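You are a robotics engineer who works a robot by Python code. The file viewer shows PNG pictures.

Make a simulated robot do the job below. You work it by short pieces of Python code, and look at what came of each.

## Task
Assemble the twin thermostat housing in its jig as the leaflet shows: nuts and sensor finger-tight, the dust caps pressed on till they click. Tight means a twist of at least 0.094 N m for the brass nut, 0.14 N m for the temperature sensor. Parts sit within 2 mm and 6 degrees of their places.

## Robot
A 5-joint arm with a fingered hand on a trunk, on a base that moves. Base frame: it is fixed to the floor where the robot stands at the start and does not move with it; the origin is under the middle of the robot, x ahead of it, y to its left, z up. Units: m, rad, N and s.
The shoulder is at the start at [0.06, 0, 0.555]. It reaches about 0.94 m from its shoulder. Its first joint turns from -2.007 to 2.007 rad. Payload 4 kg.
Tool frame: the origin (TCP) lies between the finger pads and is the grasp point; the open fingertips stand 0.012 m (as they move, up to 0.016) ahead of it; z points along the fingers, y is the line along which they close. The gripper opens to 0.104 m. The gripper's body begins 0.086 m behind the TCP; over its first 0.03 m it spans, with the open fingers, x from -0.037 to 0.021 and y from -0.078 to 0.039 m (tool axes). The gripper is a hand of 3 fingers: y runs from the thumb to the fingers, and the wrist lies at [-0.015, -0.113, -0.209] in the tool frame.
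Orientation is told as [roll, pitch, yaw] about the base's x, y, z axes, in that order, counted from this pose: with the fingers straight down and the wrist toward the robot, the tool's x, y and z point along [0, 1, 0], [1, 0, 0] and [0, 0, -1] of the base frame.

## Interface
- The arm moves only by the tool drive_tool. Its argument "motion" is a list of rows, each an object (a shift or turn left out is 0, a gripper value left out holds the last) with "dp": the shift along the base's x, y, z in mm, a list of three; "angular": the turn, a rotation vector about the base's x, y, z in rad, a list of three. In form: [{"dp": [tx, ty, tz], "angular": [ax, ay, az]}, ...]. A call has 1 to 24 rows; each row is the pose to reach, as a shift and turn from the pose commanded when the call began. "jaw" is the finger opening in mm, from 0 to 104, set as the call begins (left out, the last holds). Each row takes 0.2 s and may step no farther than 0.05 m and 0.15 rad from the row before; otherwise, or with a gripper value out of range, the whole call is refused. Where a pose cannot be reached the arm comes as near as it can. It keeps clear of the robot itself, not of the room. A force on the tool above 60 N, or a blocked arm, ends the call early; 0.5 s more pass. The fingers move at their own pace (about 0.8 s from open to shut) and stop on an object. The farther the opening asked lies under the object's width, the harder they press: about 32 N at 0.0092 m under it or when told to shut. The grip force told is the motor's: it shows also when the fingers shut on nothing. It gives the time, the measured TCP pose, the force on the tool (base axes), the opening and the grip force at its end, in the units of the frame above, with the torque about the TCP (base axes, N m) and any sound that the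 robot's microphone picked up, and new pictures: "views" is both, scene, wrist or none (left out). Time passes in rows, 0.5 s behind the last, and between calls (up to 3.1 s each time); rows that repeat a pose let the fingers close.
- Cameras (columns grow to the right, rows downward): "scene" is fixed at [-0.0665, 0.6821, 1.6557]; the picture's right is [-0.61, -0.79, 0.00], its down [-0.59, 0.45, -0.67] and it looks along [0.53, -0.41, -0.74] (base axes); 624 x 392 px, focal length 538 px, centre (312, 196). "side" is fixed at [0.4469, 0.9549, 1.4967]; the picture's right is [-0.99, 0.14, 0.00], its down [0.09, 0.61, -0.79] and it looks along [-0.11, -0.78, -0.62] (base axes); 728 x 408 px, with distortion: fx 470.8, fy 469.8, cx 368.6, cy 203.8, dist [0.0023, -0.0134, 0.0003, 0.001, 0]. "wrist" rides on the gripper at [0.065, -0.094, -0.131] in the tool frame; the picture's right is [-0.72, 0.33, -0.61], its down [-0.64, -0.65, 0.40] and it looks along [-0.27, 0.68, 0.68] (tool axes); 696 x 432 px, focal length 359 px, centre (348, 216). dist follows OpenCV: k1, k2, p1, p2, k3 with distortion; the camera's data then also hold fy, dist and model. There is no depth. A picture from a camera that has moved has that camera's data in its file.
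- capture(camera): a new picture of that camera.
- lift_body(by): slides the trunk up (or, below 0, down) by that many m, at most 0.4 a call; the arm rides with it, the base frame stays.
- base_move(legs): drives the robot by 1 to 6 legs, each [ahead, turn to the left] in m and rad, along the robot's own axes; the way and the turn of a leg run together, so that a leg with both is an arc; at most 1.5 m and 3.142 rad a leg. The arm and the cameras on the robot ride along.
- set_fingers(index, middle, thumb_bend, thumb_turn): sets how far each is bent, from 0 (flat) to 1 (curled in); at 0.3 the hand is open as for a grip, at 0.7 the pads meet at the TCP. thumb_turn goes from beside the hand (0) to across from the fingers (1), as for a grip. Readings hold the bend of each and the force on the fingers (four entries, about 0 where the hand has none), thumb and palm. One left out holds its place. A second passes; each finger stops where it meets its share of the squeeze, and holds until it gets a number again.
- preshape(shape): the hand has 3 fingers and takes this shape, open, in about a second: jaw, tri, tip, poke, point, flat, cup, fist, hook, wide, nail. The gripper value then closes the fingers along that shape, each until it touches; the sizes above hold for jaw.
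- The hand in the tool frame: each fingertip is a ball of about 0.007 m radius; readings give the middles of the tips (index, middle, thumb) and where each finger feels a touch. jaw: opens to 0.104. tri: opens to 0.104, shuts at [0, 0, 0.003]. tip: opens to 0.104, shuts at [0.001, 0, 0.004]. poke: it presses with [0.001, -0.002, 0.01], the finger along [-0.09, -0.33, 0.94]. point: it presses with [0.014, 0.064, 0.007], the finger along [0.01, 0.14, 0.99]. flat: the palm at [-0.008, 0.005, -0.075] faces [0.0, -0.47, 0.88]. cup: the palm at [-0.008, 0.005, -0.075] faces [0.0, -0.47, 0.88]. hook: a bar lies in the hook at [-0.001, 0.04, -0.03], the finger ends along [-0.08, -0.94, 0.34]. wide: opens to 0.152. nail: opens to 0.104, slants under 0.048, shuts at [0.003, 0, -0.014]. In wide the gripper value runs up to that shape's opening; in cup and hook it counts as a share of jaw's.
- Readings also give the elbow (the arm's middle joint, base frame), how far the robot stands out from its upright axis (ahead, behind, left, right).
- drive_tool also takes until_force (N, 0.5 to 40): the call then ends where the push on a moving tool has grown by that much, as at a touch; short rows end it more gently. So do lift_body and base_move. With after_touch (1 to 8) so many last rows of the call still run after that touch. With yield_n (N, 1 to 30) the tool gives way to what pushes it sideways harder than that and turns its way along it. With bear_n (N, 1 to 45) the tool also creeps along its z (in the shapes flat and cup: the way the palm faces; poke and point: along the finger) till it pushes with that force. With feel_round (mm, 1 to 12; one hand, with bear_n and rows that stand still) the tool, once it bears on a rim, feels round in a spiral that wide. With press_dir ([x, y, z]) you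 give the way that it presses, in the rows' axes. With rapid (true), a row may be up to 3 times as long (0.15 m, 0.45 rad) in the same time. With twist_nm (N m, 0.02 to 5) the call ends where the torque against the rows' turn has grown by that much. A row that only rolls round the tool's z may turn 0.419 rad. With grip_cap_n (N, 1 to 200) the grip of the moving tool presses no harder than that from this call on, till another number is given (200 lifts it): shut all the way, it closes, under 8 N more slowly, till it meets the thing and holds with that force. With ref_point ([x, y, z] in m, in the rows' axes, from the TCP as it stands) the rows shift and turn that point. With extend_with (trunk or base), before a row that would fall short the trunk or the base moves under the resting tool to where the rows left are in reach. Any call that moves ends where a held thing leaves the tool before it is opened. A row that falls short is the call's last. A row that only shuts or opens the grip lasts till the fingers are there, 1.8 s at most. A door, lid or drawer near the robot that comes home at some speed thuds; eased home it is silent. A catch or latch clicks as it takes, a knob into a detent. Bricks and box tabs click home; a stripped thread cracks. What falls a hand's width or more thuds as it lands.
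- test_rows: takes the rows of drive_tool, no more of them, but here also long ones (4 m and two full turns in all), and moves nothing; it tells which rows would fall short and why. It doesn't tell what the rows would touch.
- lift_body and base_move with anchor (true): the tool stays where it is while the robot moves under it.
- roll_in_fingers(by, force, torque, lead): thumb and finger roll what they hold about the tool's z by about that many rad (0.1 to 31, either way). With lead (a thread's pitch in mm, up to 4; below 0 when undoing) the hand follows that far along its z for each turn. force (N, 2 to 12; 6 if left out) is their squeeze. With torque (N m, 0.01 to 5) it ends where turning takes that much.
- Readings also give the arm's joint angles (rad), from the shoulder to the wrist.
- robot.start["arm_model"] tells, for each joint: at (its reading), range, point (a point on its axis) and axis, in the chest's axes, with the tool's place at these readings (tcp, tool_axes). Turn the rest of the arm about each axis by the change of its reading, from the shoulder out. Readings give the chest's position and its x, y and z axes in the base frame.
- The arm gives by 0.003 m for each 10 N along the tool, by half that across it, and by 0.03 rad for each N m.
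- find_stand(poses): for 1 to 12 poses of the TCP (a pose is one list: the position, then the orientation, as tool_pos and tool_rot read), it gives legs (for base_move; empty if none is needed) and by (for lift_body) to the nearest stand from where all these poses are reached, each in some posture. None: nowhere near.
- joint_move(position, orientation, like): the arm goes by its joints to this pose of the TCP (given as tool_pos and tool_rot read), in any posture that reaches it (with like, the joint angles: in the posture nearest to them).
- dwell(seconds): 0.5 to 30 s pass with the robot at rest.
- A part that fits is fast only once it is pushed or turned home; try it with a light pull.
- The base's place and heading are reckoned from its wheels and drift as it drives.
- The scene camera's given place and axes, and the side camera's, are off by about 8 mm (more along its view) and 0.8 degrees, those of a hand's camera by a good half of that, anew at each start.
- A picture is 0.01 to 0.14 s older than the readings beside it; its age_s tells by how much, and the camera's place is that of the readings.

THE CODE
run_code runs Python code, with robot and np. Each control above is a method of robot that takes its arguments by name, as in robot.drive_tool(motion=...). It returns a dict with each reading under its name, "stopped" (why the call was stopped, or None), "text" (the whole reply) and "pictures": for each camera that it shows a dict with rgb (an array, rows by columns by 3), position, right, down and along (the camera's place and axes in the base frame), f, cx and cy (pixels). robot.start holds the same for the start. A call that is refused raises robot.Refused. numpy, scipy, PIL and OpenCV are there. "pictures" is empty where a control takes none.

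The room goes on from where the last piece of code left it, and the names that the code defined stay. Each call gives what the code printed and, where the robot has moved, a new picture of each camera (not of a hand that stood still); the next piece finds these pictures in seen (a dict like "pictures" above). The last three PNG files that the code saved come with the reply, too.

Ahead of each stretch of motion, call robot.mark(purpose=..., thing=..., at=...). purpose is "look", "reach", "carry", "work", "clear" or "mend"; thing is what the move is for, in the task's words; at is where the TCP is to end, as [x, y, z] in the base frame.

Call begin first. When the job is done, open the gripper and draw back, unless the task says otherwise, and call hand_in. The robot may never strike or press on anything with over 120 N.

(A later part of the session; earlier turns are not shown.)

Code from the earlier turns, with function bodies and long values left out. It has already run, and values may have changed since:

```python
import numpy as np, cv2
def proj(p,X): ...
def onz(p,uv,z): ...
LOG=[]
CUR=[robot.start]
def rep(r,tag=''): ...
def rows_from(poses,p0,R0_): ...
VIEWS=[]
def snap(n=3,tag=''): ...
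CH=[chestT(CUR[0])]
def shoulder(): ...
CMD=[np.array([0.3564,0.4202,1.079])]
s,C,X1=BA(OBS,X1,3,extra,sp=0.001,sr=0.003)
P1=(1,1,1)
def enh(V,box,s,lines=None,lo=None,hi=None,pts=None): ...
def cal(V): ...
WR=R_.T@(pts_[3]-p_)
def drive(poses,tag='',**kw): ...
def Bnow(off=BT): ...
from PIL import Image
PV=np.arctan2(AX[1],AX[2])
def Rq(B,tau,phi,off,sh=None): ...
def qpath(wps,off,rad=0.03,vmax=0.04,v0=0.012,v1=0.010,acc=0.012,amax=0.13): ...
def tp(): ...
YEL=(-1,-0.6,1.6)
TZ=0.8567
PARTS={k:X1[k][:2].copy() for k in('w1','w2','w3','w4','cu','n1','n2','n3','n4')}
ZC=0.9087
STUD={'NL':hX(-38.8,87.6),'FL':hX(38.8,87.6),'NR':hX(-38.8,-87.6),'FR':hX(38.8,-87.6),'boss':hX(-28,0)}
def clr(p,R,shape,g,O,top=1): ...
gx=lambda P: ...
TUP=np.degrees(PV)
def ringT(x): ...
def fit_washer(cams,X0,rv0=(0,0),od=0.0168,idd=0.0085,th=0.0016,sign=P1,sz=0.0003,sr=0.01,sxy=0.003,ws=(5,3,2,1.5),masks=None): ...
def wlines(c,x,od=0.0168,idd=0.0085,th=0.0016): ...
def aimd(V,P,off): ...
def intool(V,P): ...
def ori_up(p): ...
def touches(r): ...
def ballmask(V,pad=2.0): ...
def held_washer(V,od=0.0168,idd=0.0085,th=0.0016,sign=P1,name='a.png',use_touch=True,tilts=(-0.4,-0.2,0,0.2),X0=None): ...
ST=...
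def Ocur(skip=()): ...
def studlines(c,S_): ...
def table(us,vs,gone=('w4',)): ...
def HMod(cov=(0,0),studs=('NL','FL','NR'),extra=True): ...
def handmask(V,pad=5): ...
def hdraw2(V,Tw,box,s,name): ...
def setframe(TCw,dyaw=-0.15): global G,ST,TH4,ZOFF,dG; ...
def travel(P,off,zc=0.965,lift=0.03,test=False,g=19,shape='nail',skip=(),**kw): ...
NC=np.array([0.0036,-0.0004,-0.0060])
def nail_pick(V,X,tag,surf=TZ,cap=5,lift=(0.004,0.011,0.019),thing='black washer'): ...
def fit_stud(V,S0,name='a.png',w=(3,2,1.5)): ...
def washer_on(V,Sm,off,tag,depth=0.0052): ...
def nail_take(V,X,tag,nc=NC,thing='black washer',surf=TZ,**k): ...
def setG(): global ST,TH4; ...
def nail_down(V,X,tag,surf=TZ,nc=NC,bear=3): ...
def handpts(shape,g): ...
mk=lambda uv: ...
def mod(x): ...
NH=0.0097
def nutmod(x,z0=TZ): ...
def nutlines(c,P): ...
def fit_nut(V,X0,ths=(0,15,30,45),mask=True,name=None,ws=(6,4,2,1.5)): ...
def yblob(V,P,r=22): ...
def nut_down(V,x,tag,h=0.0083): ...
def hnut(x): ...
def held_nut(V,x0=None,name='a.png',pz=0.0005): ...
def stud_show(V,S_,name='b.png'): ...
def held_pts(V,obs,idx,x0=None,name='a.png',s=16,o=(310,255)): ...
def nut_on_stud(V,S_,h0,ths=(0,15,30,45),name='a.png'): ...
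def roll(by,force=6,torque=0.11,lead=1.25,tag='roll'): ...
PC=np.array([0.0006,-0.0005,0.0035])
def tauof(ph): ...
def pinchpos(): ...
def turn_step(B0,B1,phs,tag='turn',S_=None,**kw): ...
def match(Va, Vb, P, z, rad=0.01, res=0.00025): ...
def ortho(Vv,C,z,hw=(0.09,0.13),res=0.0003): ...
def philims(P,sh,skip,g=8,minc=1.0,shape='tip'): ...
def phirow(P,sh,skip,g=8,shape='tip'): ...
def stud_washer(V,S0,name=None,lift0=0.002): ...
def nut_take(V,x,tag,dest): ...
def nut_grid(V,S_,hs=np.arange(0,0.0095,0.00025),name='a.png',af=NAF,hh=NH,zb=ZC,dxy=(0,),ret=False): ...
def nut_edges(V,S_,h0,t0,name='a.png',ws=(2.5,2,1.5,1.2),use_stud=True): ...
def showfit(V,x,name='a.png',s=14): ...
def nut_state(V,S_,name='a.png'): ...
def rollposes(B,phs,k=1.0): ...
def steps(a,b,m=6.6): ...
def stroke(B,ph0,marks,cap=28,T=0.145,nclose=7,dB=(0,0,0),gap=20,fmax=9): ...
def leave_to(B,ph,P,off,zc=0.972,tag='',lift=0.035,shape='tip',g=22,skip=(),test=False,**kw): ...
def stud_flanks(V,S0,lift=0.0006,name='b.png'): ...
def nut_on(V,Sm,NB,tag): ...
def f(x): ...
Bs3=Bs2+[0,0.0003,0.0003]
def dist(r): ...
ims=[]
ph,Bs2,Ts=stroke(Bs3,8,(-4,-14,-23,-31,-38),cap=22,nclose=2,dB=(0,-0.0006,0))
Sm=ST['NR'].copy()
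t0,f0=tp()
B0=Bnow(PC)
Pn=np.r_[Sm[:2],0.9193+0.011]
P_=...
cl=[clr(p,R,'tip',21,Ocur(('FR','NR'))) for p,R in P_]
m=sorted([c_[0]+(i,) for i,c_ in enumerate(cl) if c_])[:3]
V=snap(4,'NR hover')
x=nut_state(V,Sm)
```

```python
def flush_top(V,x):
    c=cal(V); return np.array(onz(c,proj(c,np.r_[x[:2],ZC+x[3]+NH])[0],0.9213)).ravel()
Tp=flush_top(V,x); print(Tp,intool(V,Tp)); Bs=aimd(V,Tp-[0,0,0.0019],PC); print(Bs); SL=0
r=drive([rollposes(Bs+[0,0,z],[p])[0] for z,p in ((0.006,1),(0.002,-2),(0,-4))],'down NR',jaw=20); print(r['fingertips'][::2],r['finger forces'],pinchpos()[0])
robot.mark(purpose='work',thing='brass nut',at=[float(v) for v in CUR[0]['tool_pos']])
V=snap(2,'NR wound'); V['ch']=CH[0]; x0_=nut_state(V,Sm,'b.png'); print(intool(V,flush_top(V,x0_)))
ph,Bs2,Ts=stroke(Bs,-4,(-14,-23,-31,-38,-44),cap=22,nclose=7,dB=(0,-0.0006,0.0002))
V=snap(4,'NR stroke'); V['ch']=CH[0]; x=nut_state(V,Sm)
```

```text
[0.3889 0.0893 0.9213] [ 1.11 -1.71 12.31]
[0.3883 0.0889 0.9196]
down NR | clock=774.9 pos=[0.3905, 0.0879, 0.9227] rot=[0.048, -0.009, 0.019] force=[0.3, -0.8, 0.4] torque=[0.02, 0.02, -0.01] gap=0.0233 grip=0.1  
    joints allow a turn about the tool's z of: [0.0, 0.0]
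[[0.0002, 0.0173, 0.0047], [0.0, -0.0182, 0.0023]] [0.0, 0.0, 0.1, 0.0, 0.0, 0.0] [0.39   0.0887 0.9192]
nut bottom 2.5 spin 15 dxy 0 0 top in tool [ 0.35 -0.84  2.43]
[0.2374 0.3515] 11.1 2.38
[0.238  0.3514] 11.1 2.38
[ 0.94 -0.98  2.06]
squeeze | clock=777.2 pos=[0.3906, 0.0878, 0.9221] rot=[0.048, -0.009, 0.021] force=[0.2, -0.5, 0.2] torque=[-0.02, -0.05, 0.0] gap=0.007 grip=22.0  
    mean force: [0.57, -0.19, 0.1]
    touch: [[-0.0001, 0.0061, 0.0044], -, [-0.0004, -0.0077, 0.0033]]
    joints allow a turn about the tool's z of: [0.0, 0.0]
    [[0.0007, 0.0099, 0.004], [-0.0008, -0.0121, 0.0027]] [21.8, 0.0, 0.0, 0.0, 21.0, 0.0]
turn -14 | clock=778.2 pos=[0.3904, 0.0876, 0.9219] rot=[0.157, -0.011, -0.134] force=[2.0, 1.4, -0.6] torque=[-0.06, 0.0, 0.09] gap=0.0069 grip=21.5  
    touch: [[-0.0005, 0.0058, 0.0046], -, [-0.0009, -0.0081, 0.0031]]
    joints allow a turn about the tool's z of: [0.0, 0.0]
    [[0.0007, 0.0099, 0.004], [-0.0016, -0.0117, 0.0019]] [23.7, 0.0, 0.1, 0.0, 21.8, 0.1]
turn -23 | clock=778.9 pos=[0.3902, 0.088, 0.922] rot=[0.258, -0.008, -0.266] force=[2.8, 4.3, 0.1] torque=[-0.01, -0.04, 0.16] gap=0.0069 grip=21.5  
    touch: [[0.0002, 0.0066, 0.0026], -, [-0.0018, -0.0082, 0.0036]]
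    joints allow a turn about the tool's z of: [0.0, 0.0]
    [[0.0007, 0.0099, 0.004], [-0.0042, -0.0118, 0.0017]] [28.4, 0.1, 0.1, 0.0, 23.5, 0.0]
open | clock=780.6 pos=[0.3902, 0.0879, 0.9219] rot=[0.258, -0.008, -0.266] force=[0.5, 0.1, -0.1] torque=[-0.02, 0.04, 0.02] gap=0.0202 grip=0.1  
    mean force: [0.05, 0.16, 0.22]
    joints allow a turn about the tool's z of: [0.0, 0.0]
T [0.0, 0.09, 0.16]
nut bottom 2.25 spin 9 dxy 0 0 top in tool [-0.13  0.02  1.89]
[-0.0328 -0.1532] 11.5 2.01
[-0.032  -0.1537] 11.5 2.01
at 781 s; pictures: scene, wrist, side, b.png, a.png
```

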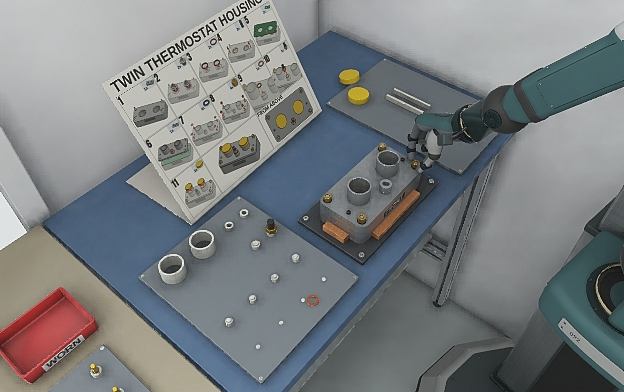

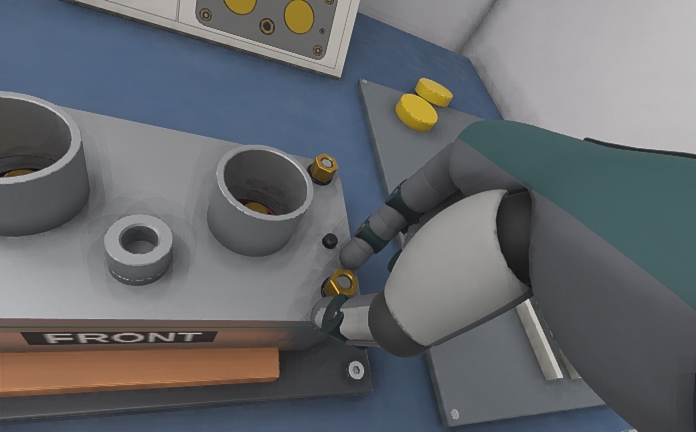

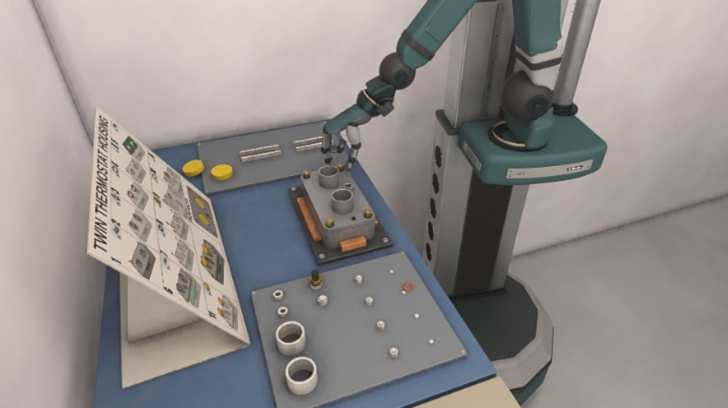

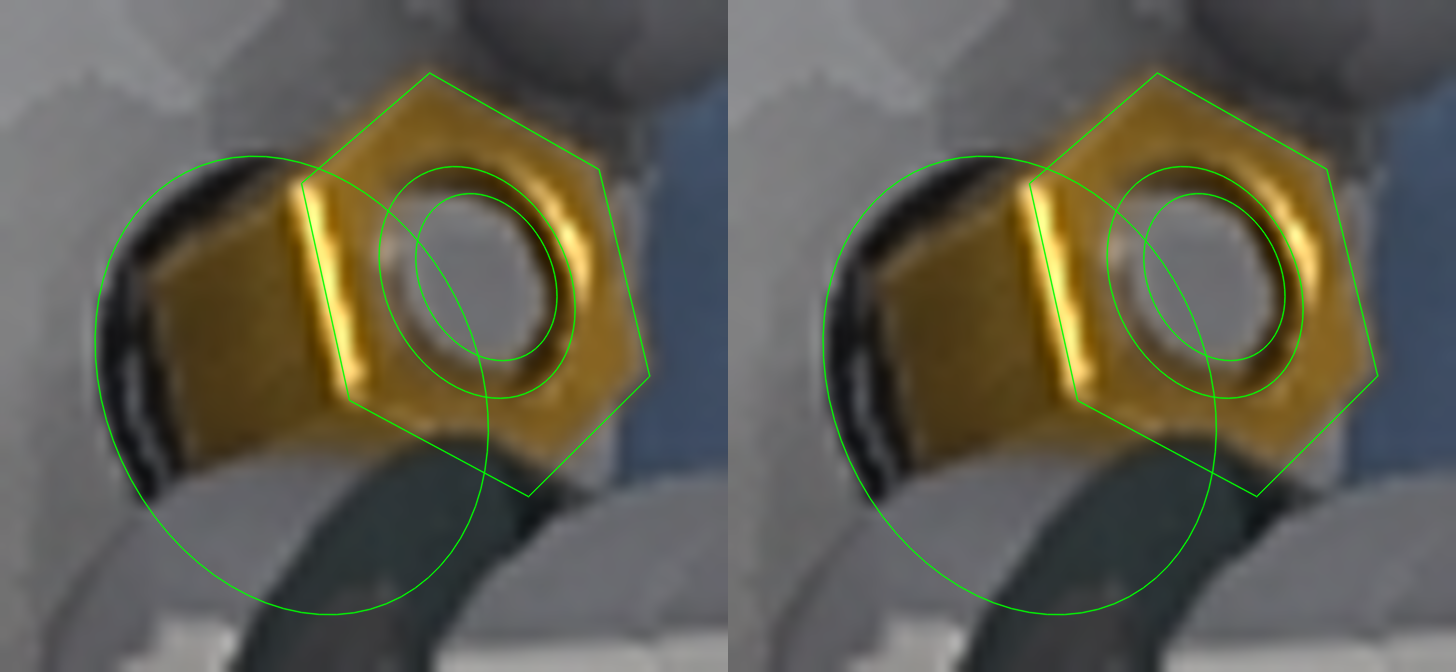

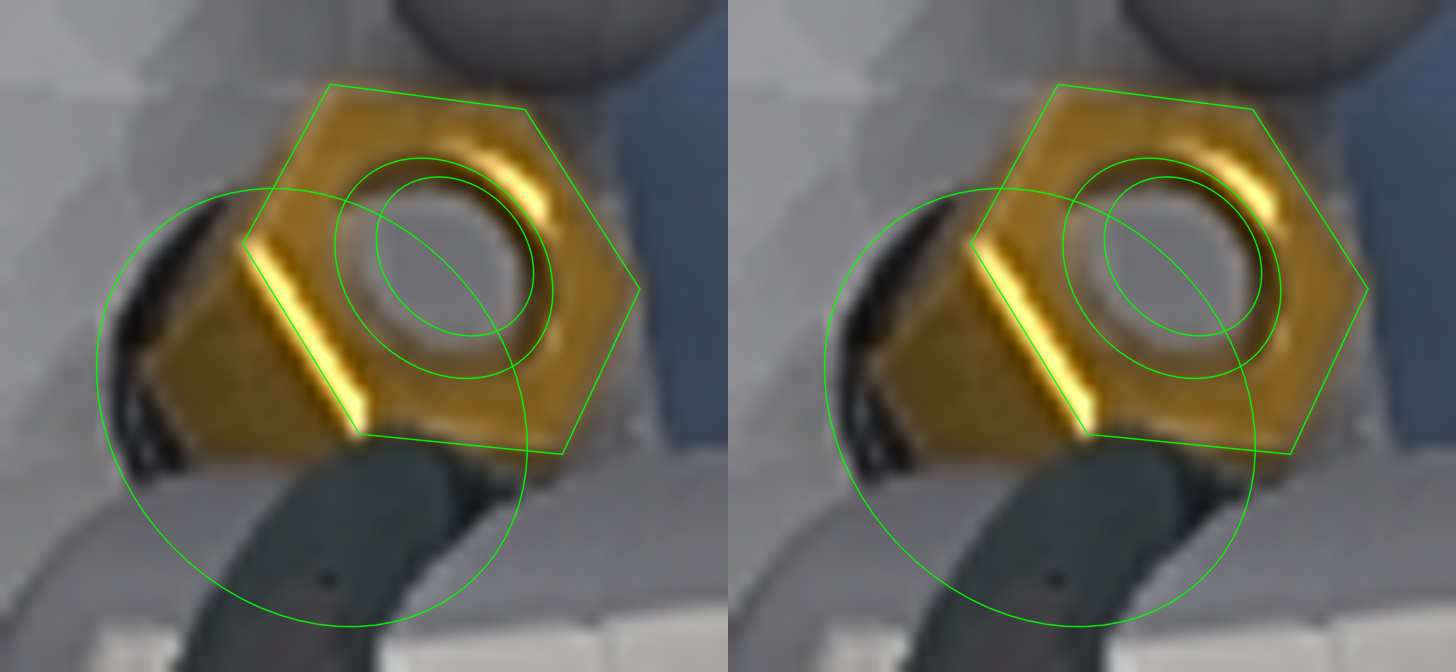

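```python
import inspect
print('PV',PV,'TUP',TUP,'WR',WR)
print([ (i,v[0] if isinstance(v,tuple) else v.get('tag')) for i,v in enumerate(VIEWS)])
a=robot.capture(camera='scene'); b=robot.capture(camera='side')
Image.fromarray(a['pictures']['scene']['rgb']).resize((1248,784),Image.LANCZOS).save('a.png')
Image.fromarray(b['pictures']['side']['rgb']).resize((1456,816),Image.LANCZOS).save('b.png')
Image.fromarray(np.uint8(np.clip(V['rgb'],0,255))).resize((1392,864),Image.LANCZOS).save('c.png')
```

```text
PV 0.6464918092803122 TUP 37.04125216153844 WR [-0.015  -0.1135 -0.2092]
[(0, 'tray1'), (1, 'th1'), (2, 'th1 open'), (3, 'th1 held in cup'), (4, 'th1 lifted'), (5, 'over boreR'), (6, 'flange above rim'), (7, 'seated'), (8, 'seated'), (9, 'th1 placed'), (10, 'housing right, open'), (11, 'th2'), (12, 'th2 open'), (13, 'th2 held in cup'), (14, 'over boreL'), (15, 'th2 seated'), (16, 'or1'), (17, 'or1 touch'), (18, 'or1 open'), (19, 'or1 held'), (20, 'or1 lifted'), (21, 'nail52'), (22, 'or2'), (23, 'or2 nails down'), (24, 'or2 held'), (25, 'or2 lifted'), (26, 'ring over R'), (27, 'ring dip'), (28, 'ring set'), (29, 'ring released'), (30, 'or1 hook'), (31, 'or1 dragged'), (32, 'or1 held'), (33, 'or1 lifted'), (34, 'ring over L'), (35, 'ring set'), (36, 'ring released'), (37, 'housing with rings'), (38, 'dw1'), (39, 'dw1 open'), (40, 'dw1 held'), (41, 'dw1 lifted'), (42, 'dw over R'), (43, 'dw in R'), (44, 'dwR released'), (45, 'dw2'), (46, 'dw2 open'), (47, 'dw2 held'), (48, 'dw over L'), (49, 'dw in L'), (50, 'dowels in'), (51, 'dw over L'), (52, 'dowel lying'), (53, 'dl2'), (54, 'before base move'), (55, 'tray2 tip'), (56, 'tray2 nail'), (57, 'hover lying'), (58, 'nails down'), (59, 'lying held'), (60, 'lying held2'), (61, 'dowel carried'), (62, 'dowel down mid'), (63, 'dowel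 lying 2'), (64, 'nails down 2'), (65, 'held 2'), (66, 'slid'), (67, 'slid2'), (68, 'firm'), (69, 'lift6'), (70, 'lift6b'), (71, 'dowel upright'), (72, 'dowel entering'), (73, 'dowel entering2'), (74, 'plumb'), (75, 'loosened'), (76, 'dowel L in'), (77, 'over gasket'), (78, 'gasket open'), (79, 'gasket held'), (80, 'gasket lifted'), (81, 'gasket back'), (82, 'gasket open 2'), (83, 'gasket held 2'), (84, 'gasket nudged'), (85, 'gasket pushed'), (86, 'gasket free'), (87, 'gasket held 3'), (88, 'lift8'), (89, 'lift8b'), (90, 'lift8c'), (91, 'lift8d'), (92, 'gasket up'), (93, 'gasket ride'), (94, 'gasket ride 2'), (95, 'gasket over'), (96, 'gasket low'), (97, 'gasket on studs'), (98, 'gasket home'), (99, 'gasket placed'), (100, 'over boss'), (101, 'boss open'), (102, 'cv9'), (103, 'cv10'), (104, 'cv11'), (105, 'cv12'), (106, 'cv13'), (107, 'cv14'), (108, 'cv15'), (109, 'cv16'), (110, 'cv17'), (111, 'cv18'), (112, 'cv19'), (113, 'cv20'), (114, 'cv21'), (115, 'cv22'), (116, 'cv23'), (117, 'cv24'), (118, 'w4 high'), (119, 'w4 hover'), (120, 'w4 down'), (121, 'w4 held'), (122, 'w4 up'), (123, 'w4 over'), (124, 'w4 on'), (125, 'w4 released'), (126, 'reg R'), (127, 'w2 hover'), (128, 'w2 up'), (129, 'w2 over'), (130, 'w2b hover'), (131, 'w2b pinched'), (132, 'w2b up'), (133, 'w2 over'), (134, 'w2 on'), (135, 'w2 released'), (136, 'w3 hover'), (137, 'w3 up'), (138, 'w3 over'), (139, 'w3 on'), (140, 'w3 released'), (141, 'at L'), (142, 'w1 hover'), (143, 'w1 low'), (144, 'w1 up'), (145, 'w1 slid'), (146, 'w1 low2'), (147, 'w1 up'), (148, 'w1 over FL'), (149, 'w1 on'), (150, 'w1 on'), (151, 'w1 on'), (152, 'w1 released'), (153, 'n1 hover'), (154, 'n1 down'), (155, 'n1 up'), (156, 'n1 over FL'), (157, 'n1 on'), (158, 'n1 deeper'), (159, 'n1 rolled'), (160, 'n1 rolled'), (161, 'n1 rolled'),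 (162, 'n1 rolled'), (163, 'n1 wound'), (164, 'n1 turn'), (165, 'n1 turn'), (166, 'n1 turn'), (167, 'n1 wound'), (168, 'n1 grip'), (169, 'n1 turn'), (170, 'n1 turn'), (171, 'n1 turn'), (172, 'FL done'), (173, 'reg R2'), (174, 'n3 hover'), (175, 'n3 up'), (176, 'n3 over NR'), (177, 'n3 on'), (178, 'n3 deeper'), (179, 'n3 rolled'), (180, 'n3 rolled'), (181, 'n3 rolled'), (182, 'held'), (183, 'n3 stroke'), (184, 'n2 hover'), (185, 'n2 up'), (186, 'n2 over NL'), (187, 'n2 on'), (188, 'n2 rolled'), (189, 'n2 rolled'), (190, 'n2 wound'), (191, 'held'), (192, 'n2 stroke'), (193, 'n4 hover'), (194, 'n4 slid'), (195, 'n4 low'), (196, 'n4 up'), (197, 'n4 over FR'), (198, 'n4 on'), (199, 'n4 rolled'), (200, 'n4 rolled'), (201, 'n4 wound'), (202, 'held'), (203, 'n4 stroke'), (204, 'n4 wound'), (205, 'held'), (206, 'held'), (207, 'held'), (208, 'n4 stroke'), (209, 'NR hover'), (210, 'NR wound'), (211, 'held'), (212, 'NR stroke')]
at 781 s; pictures: a.png, b.png, c.png
```

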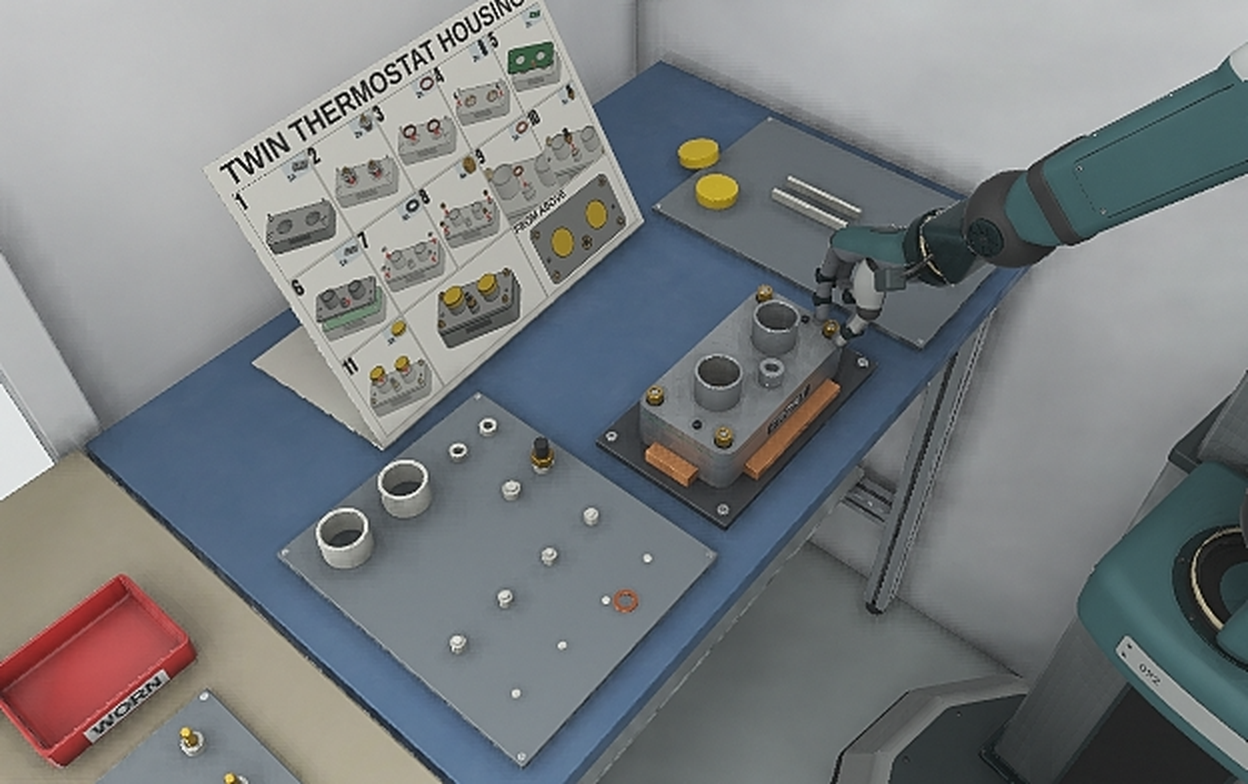

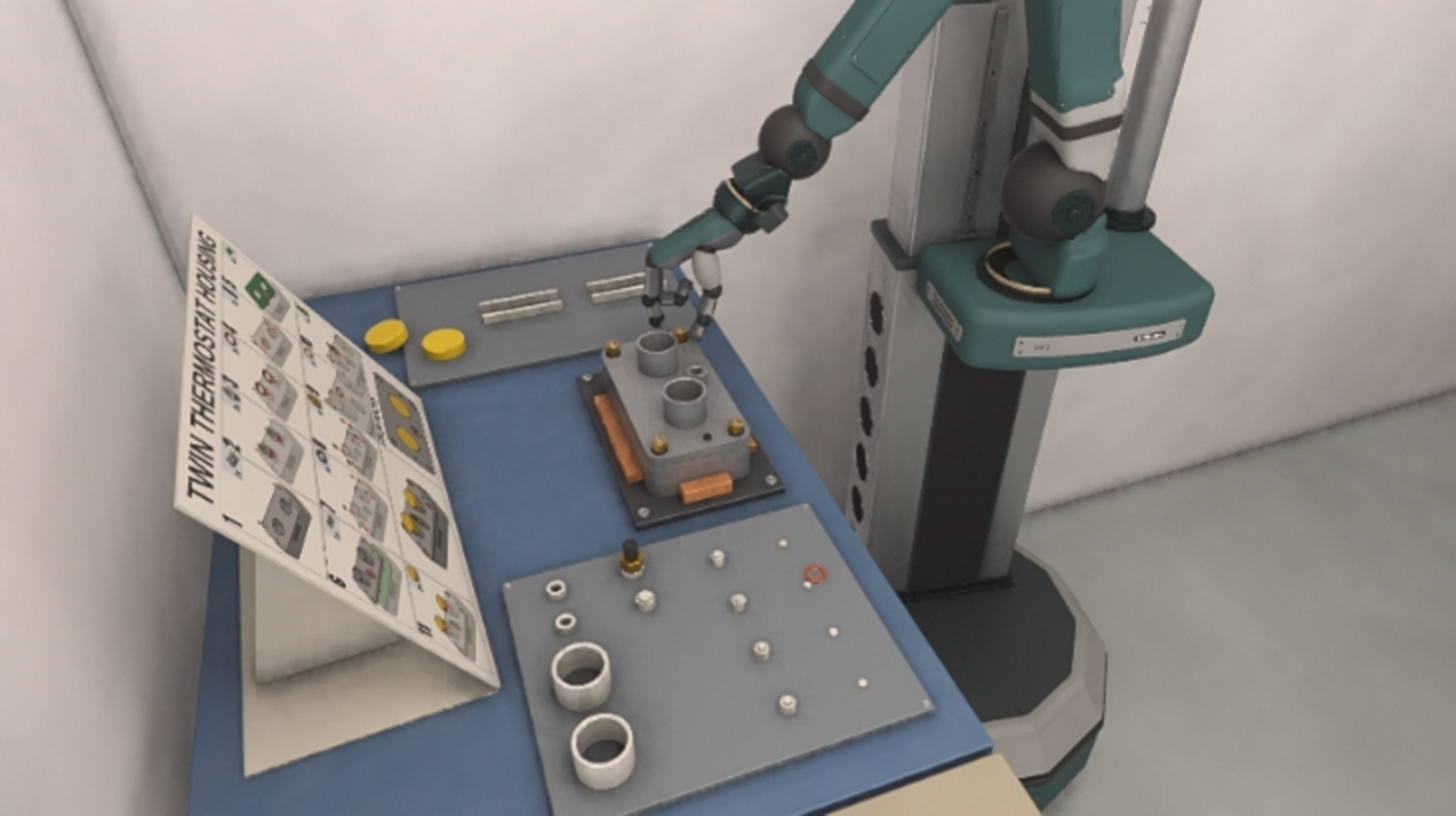

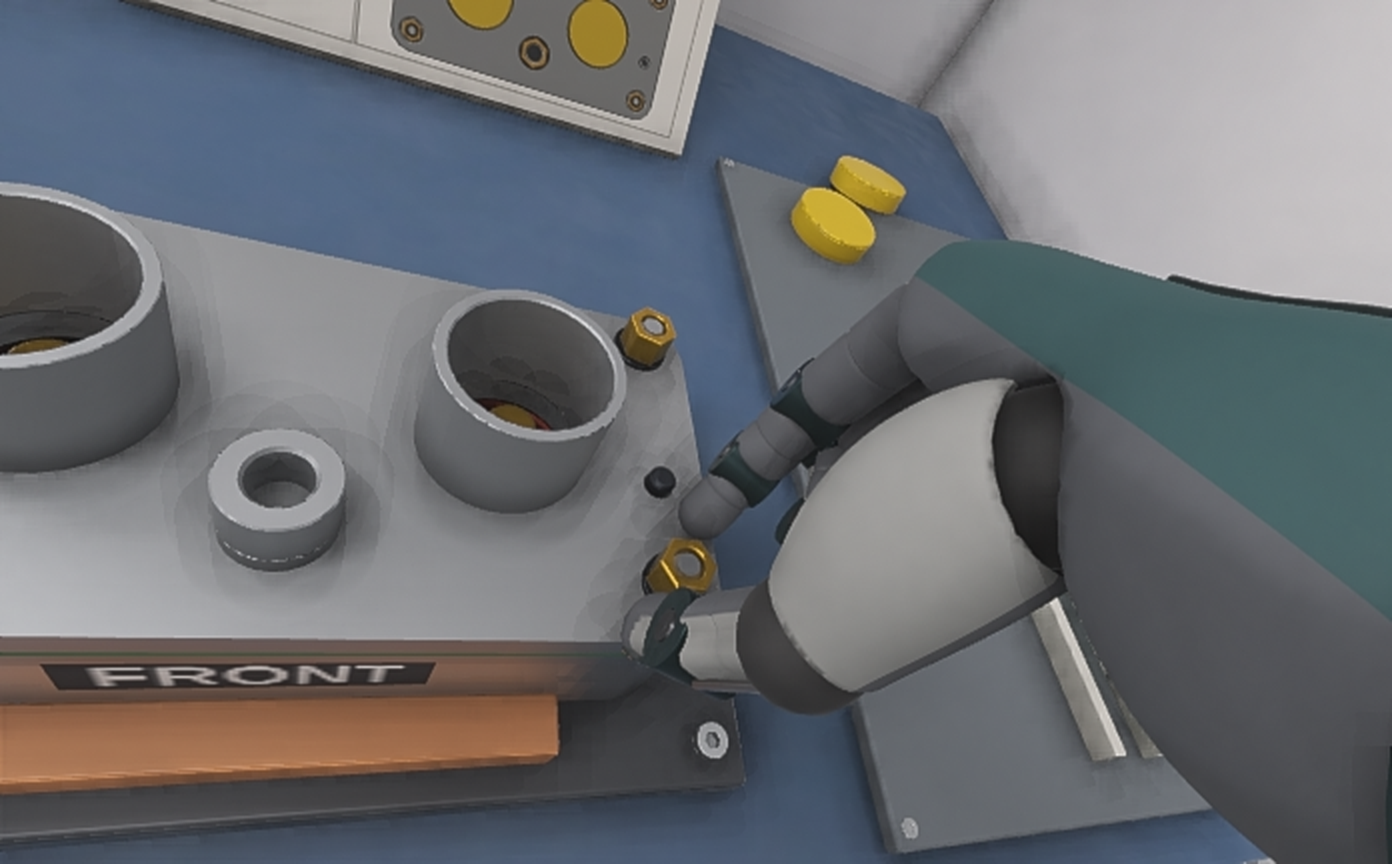

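```python
for i,(t,r) in enumerate(LOG):
    if 140<i<190 and ('w1' in t or 'slid' in t or 'nail' in t or 'open' in t or 'press' in t): print(i,t,r['tool_pos'],r['contact_force'],r['finger_gap'],r['fingertips'][::2],r['finger forces'])
print(PARTS, {k:np.round(gx([*X1[k][:2],0])[:2],4) for k in ('q1','q2','q3','q4','senstop','pA','pB','pC')})
CU=gx([*PARTS['cu'],0]); CU[2]=TZ+0.0015; print('CU',CU, 'boss',gx([*STUD['boss'],0]))
print(P1,YEL)
P=CU+[0,0,0.042]
P_=leave_to(Bs2,ph,P,NC,skip=('NR',),test=True)
print(robot.test_rows(motion=rows_from(P_,*CMD))['text'][:300]); print(np.round([p for p,R in P_],3))
```

```text
147 press w2 [0.3504, 0.5157, 0.8507] [1.6, -1.1, 4.7] 0.02 [[0.0038, 0.0173, -0.0134], [0.0031, -0.0175, -0.0151]] [3.4, 0.0, 0.0, 0.0, 1.3, 0.0]
152 press w2b [0.3005, 0.3435, 0.8519] [-0.7, 0.0, 4.6] 0.0178 [[0.0038, 0.0166, -0.0145], [0.0026, -0.0171, -0.0151]] [5.1, 0.0, 0.0, 0.0, 0.0, 0.0]
159 press w3 [0.2952, 0.4512, 0.8514] [1.6, 0.0, 3.5] 0.0182 [[0.0029, 0.0164, -0.0139], [0.0021, -0.018, -0.0155]] [3.7, 0.0, 0.0, 0.0, 0.7, 0.0]
167 hover w1 [0.423, 0.5427, 0.886] [0.1, 1.2, 0.7] 0.0182 [[0.003, 0.0174, -0.0145], [0.0028, -0.0173, -0.0146]] [0.0, 0.0, 0.1, 0.0, 0.0, 0.0]
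168 w1 low [0.4125, 0.5523, 0.8638] [-0.3, -0.5, 0.5] 0.0182 [[0.003, 0.0174, -0.0145], [0.0028, -0.0173, -0.0146]] [0.1, 0.0, 0.0, 0.0, 0.0, 0.0]
169 press w1 [0.4111, 0.5527, 0.8582] [-5.4, -0.2, 3.7] 0.0173 [[0.0028, 0.0158, -0.0136], [0.0028, -0.0173, -0.0146]] [7.2, 0.0, 0.0, 0.0, 0.1, 0.0]
170 pinch w1 [0.4134, 0.5511, 0.8527] [0.5, -1.4, 3.1] 0.0001 [[0.005, 0.0031, -0.0152], [0.0034, -0.0066, -0.0159]] [0.0, 0.0, 0.0, 0.1, 0.0, 0.0]
171 lift w1 [0.4134, 0.5521, 0.8581] [-0.9, 1.0, -0.5] 0.0001 [[0.0044, 0.0036, -0.0141], [0.0014, -0.0079, -0.0149]] [0.0, 0.0, 0.0, 0.0, 0.0, 0.0]
172 slide w1 [0.4035, 0.5464, 0.8527] [0.6, 0.5, 2.8] 0.0001 [[0.0044, 0.0036, -0.0141], [0.0014, -0.0079, -0.0149]] [0.0, 0.0, 0.0, 0.0, 0.1, 0.0]
173 open over w1 [0.4047, 0.5462, 0.8584] [-0.3, -0.4, 0.2] 0.0183 [[0.0034, 0.0161, -0.014], [0.0016, -0.0181, -0.0146]] [0.1, 0.0, 0.0, 0.0, 0.1, 0.0]
174 press w1 [0.4026, 0.5456, 0.8509] [-0.1, 1.1, 5.1] 0.0179 [[0.0034, 0.0161, -0.014], [0.0016, -0.0181, -0.0146]] [3.4, 0.0, 0.0, 0.0, 2.1, 0.1]
175 pinch w1 [0.4031, 0.5452, 0.8511] [1.0, -0.1, 3.4] 0.0117 [[0.0043, 0.0126, -0.0137], [0.0016, -0.0138, -0.014]] [6.7, 0.1, 0.1, 0.1, 3.9, 0.1]
176 lift w1 [0.4021, 0.5455, 0.8566] [0.6, -0.2, -0.4] 0.0099 [[0.0031, 0.0123, -0.0135], [0.0033, -0.014, -0.0148]] [1.8, 0.0, 0.1, 0.0, 1.8, 0.1]
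177 w1 carry [0.4212, 0.2728, 0.9359] [0.7, -0.5, -0.6] 0.0095 [[0.0036, 0.0124, -0.0129], [0.0033, -0.014, -0.0148]] [2.9, 0.0, 0.0, 0.0, 2.8, 0.1]
178 w1 on stud [0.4192, 0.274, 0.9148] [1.6, -0.3, 0.9] 0.0095 [[0.0036, 0.0124, -0.0129], [0.0033, -0.014, -0.0148]] [3.4, 0.0, 0.0, 0.0, 2.3, 0.0]
179 w1 down [0.4201, 0.2733, 0.9131] [1.5, 0.9, 0.5] 0.0096 [[0.0034, 0.0123, -0.0135], [0.0033, -0.014, -0.0148]] [3.3, 0.1, 0.0, 0.0, 1.1, 0.1]
180 w1 down [0.4206, 0.2735, 0.9102] [2.8, -1.1, 0.4] 0.0098 [[0.0034, 0.0123, -0.0135], [0.0023, -0.0143, -0.0149]] [3.7, 0.1, 0.0, 0.0, 1.3, 0.0]
{'w1': array([0.  , 0.03]), 'w2': array([0.  , 0.01]), 'w3': array([0.  , 0.02]), 'w4': array([0., 0.]), 'cu': array([0.2913, 0.405 ]), 'n1': array([0.  , 0.04]), 'n2': array([0.  , 0.06]), 'n3': array([0.  , 0.05]), 'n4': array([0.  , 0.07])} {'q1': array([0.299 , 0.4204]), 'q2': array([0.2855, 0.4736]), 'q3': array([0.2719, 0.5272]), 'q4': array([0.3113, 0.3679]), 'senstop': array([0.4523, 0.3842]), 'pA': array([0.4419, 0.4264]), 'pB': array([0.3756, 0.3831]), 'pC': array([0.3618, 0.4361])}
CU [0.2894 0.407  0.8582] boss [0.3769 0.1772 0.    ]
(1, 1, 1) (-1, -0.6, 1.6)
15 clear [(12.5, 'itip', 'neckR', 4), (12.6, 'itip', 'neckR', 3), (13.5, 'itip', 'neckL', 7)]
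every row is in reach
fingertips at the last pose, as now bent (base frame): [[0.305, 0.417, 0.89], [0.296, 0.395, 0.944], [0.281, 0.391, 0.891]]
[[0.388 0.087 0.932]
 [0.388 0.088 0.944]
 [0.386 0.094 0.955]
 [0.381 0.112 0.961]
 [0.373 0.138 0.963]
 [0.365 0.166 0.964]
 [0.356 0.194 0.965]
 [0.347 0.225 0.963]
 [0.337 0.258 0.957]
 [0.326 0.293 0.95 ]
 [0.316 0.328 0.942]
 [0.305 0.363 0.935]
 [0.297 0.39  0.925]
 [0.293 0.401 0.906]
 [0.292 0.405 0.894]]
at 781 s; pictures: scene, wrist, side
```

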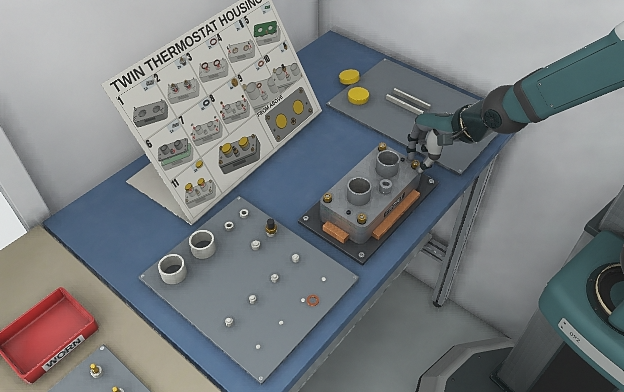

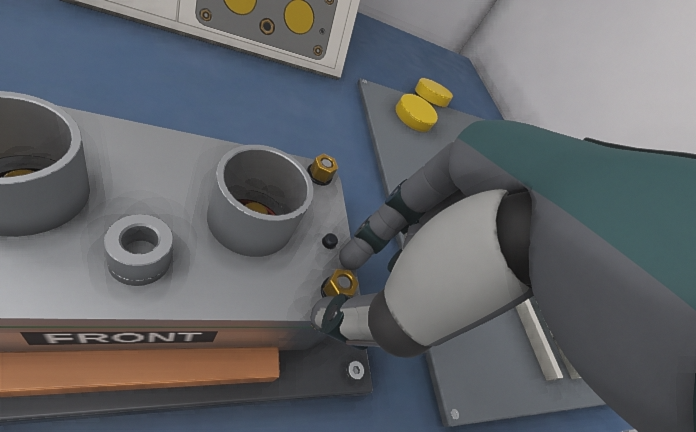

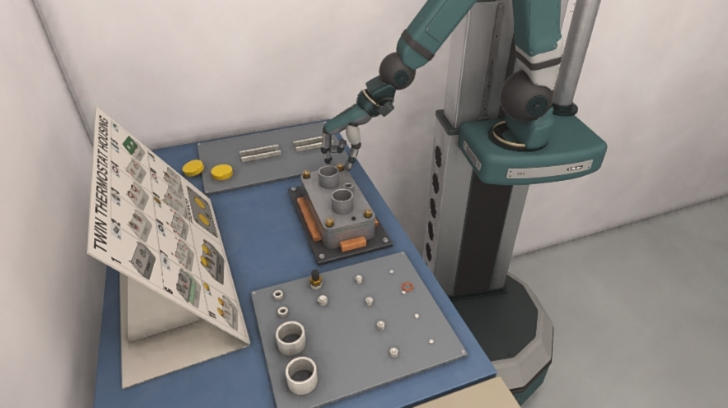

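```python
P=CU+[0,0,0.042]
robot.mark(purpose='reach',thing='copper washer',at=[float(x) for x in Rq(CU,PV,0,NC)[0]])
r=leave_to(Bs2,ph,P,NC,zc=0.979,skip=('NR',),tag='to cu')
if not r['stopped']:
    r=rep(robot.preshape(shape='nail'),'nail'); print(r['fingertips'])
V=snap(4,'cu hover'); V['ch']=CH[0]; c=cal(V); uv=proj(c,CU)[0]; print(uv)
u,v=int(uv[0]),int(uv[1])
Image.fromarray(enh(V,(u-50,v-45,u+50,v+35),10,lo=20,hi=220,lines=wlines(c,np.r_[CU[:2],TZ+0.00075,0,0],0.020,0.0125,0.0015))).save('a.png')
```

```text
15 clear [(13.8, 'itip', 'dwR', 0), (18.5, 'itip', 'neckR', 3), (19.4, 'itip', 'neckR', 4)]
to cu | clock=784.1 pos=[0.2938, 0.4037, 0.8933] rot=[0.006, -0.009, 0.805] force=[0.2, 0.1, -0.1] torque=[-0.03, 0.03, -0.02] gap=0.0202 grip=0.0  
    joints allow a turn about the tool's z of: [0.0, 0.0]
nail | clock=785.0 pos=[0.2936, 0.4039, 0.8933] rot=[0.006, -0.011, 0.805] force=[0.8, -0.1, -0.4] torque=[-0.02, -0.01, 0.01] gap=0.096 grip=0.1  
[[-0.0001, 0.0568, 0.0028], [-0.0092, -0.0036, -0.0465], [-0.0001, -0.0574, 0.0019]]
[300.4255 295.4334]
at 785 s; pictures: scene, wrist, side, a.png
```

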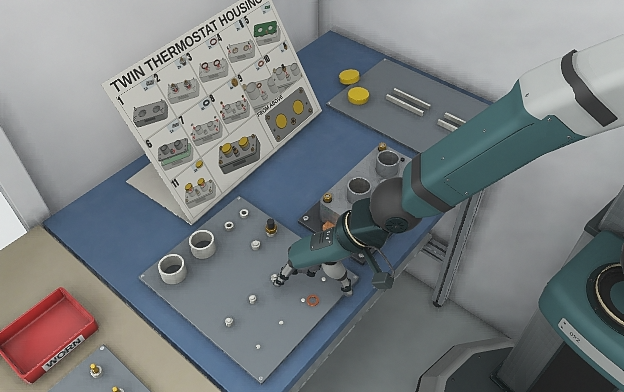

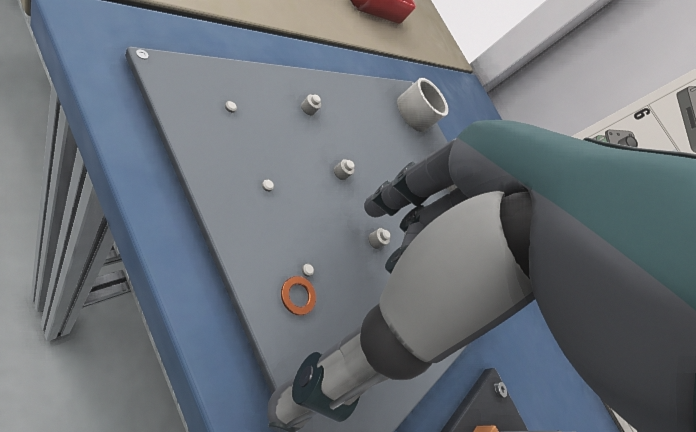

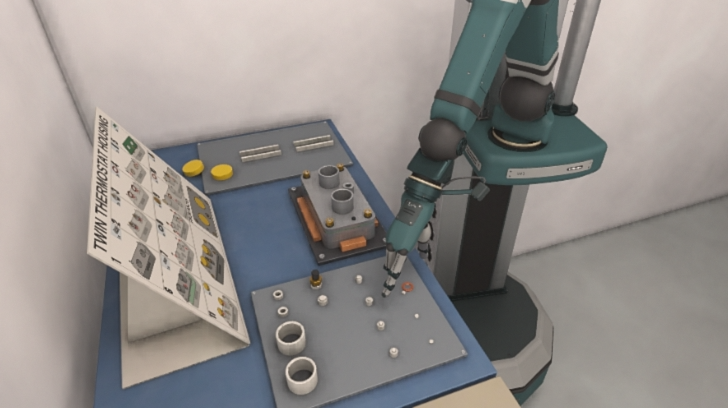

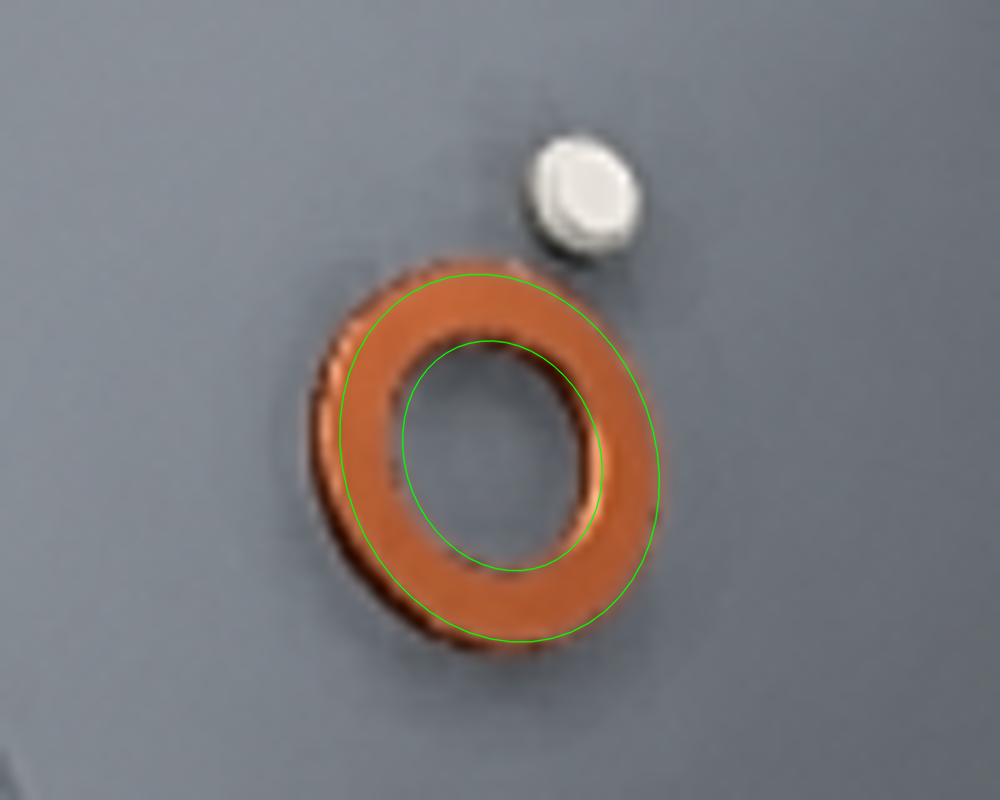

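```python
ORG=(-1.2,0.3,1.0)
for od in (0.020,0.0205,0.021,0.0215):
  for th in (0.0015,0.002):
    x,mad=fit_washer([c],np.r_[CU[:2],TZ+th/2],od=od,idd=0.0128,th=th,sign=ORG); print(od,th,x[:3].round(4),round(mad,3))
x,mad=fit_washer([c],np.r_[CU[:2],TZ+0.0009],od=0.021,idd=0.0128,th=0.0018,sign=ORG)
Image.fromarray(enh(V,(u-35,v-35,u+35,v+30),14,lo=20,hi=220,lines=wlines(c,x,0.021,0.0128,0.0018)+wlines(c,x,0.021,0.0128,-0.0018))).save('a.png')
q1=onz(c,np.array([250+59.0-0.5,250+19.0-0.5]),0.8595); print(q1,np.linalg.norm((q1-x[:3])[:2]),np.degrees(np.arctan2(*(q1-x[:3])[1::-1])),np.degrees(np.arctan2(*(x[:3]-shoulder())[1::-1])))
```

```text
0.02 0.0015 [0.2862 0.4066 0.8616] 0.14
0.02 0.002 [0.2869 0.4068 0.8606] 0.131
0.0205 0.0015 [0.2884 0.4072 0.8584] 0.12
0.0205 0.002 [0.2888 0.4073 0.8579] 0.133
0.021 0.0015 [0.2894 0.4075 0.857 ] 0.185
0.021 0.002 [0.2898 0.4076 0.8563] 0.218
0.0215 0.0015 [0.2917 0.4081 0.8536] 0.247
0.0215 0.002 [0.2924 0.4082 0.8527] 0.252
[0.2979 0.421  0.8595] 0.0157801963884184 58.61915944238586 48.66737464523671
at 785 s; pictures: a.png
```

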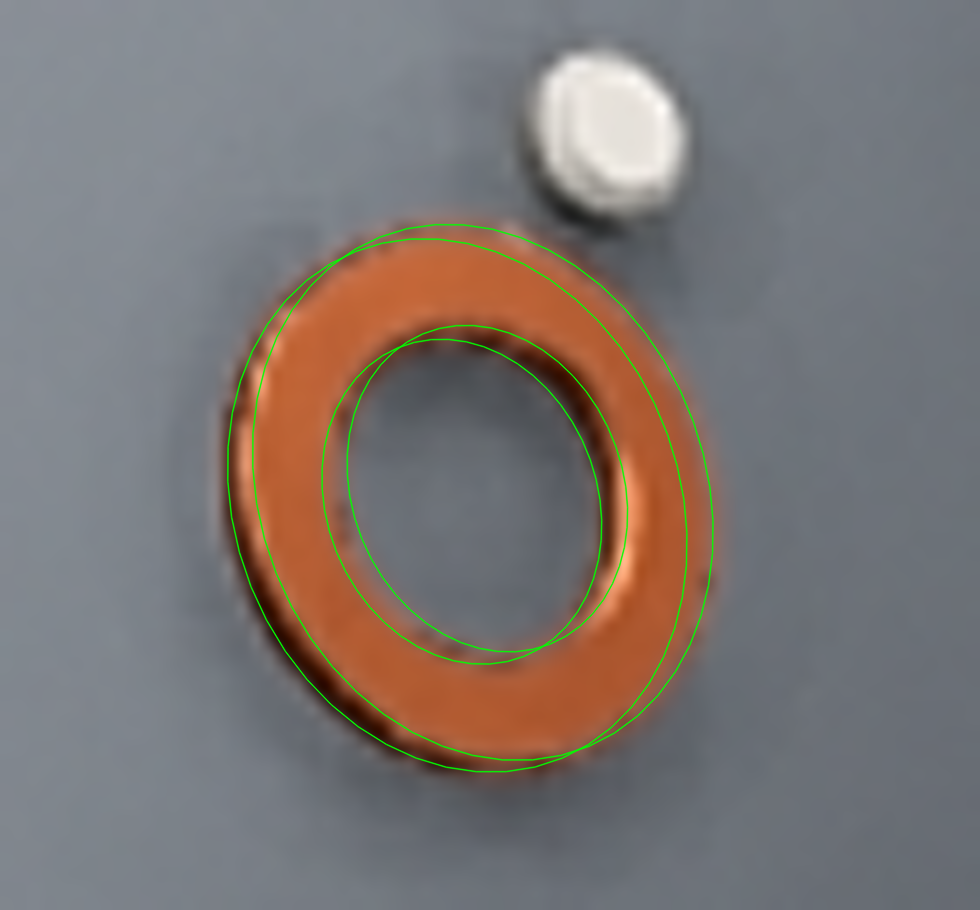

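```python
ODc,IDc,THc=0.0207,0.0129,0.0016
x,mad=fit_washer([c],np.r_[CU[:2],TZ+0.0008],od=ODc,idd=IDc,th=THc,sign=ORG); print(x[:3],mad)
Xc=np.array(onz(c,proj(c,x[:3])[0],TZ+0.0008)).ravel(); print(Xc)
NS=np.array([0.003,-0.0015,-0.0052])
Bt=aimd(V,[Xc[0],Xc[1],TZ],NS); B0=Bnow(NS); print(((Bt-B0)*1e3).round(1))
er=np.r_[(Bt-shoulder())[:2],0]; er/=np.linalg.norm(er); el=np.array([-er[1],er[0],0])
robot.mark(purpose='work',thing='copper washer (slide it clear of the pin)',at=[float(v) for v in Rq(Bt-el*0.014,PV,0,NS)[0]])
h=B0[2]-Bt[2]
r=drive([Rq(Bt+(B0-Bt)*[k,k,0]+[0,0,z],PV,0,NS) for z,k in ((h-0.004,0.6),(h-0.011,0.2),(0.022,0),(0.014,0),(0.008,0),(0.004,0))],'to cu hole',jaw=0,grip_cap_n=20); print(r['fingertips'],r['finger forces'])
V=snap(3,'cu low'); V['ch']=CH[0]; c=cal(V); print('washer in tool',intool(V,Xc))
Image.fromarray(enh(V,(285,215,405,325),9,lo=20,hi=220,lines=wlines(c,np.r_[Xc,0,0],ODc,IDc,THc))).save('a.png')
```

```text
[0.289  0.4073 0.8575] 0.10018807764139837
[0.289  0.4073 0.8575]
[ -0.5   2.3 -42. ]
to cu hole | clock=786.8 pos=[0.2915, 0.4087, 0.8651] rot=[0.009, -0.008, 0.805] force=[-1.1, 1.4, 19.0] torque=[-0.6, 0.56, -0.05] gap=0.0633 grip=0.0  
    touch: [-, -, [0.0013, -0.0419, 0.0058]]
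    joints allow a turn about the tool's z of: [0.0, 0.0]
[[0.0, 0.0346, -0.0082], [-0.0092, -0.0036, -0.0465], [0.0017, -0.0431, 0.0009]] [0.0, 0.0, 0.0, 0.0, 19.1, 0.0]
washer in tool [ 1.33 -2.57  6.74]
at 787 s; pictures: scene, wrist, side, a.png
```

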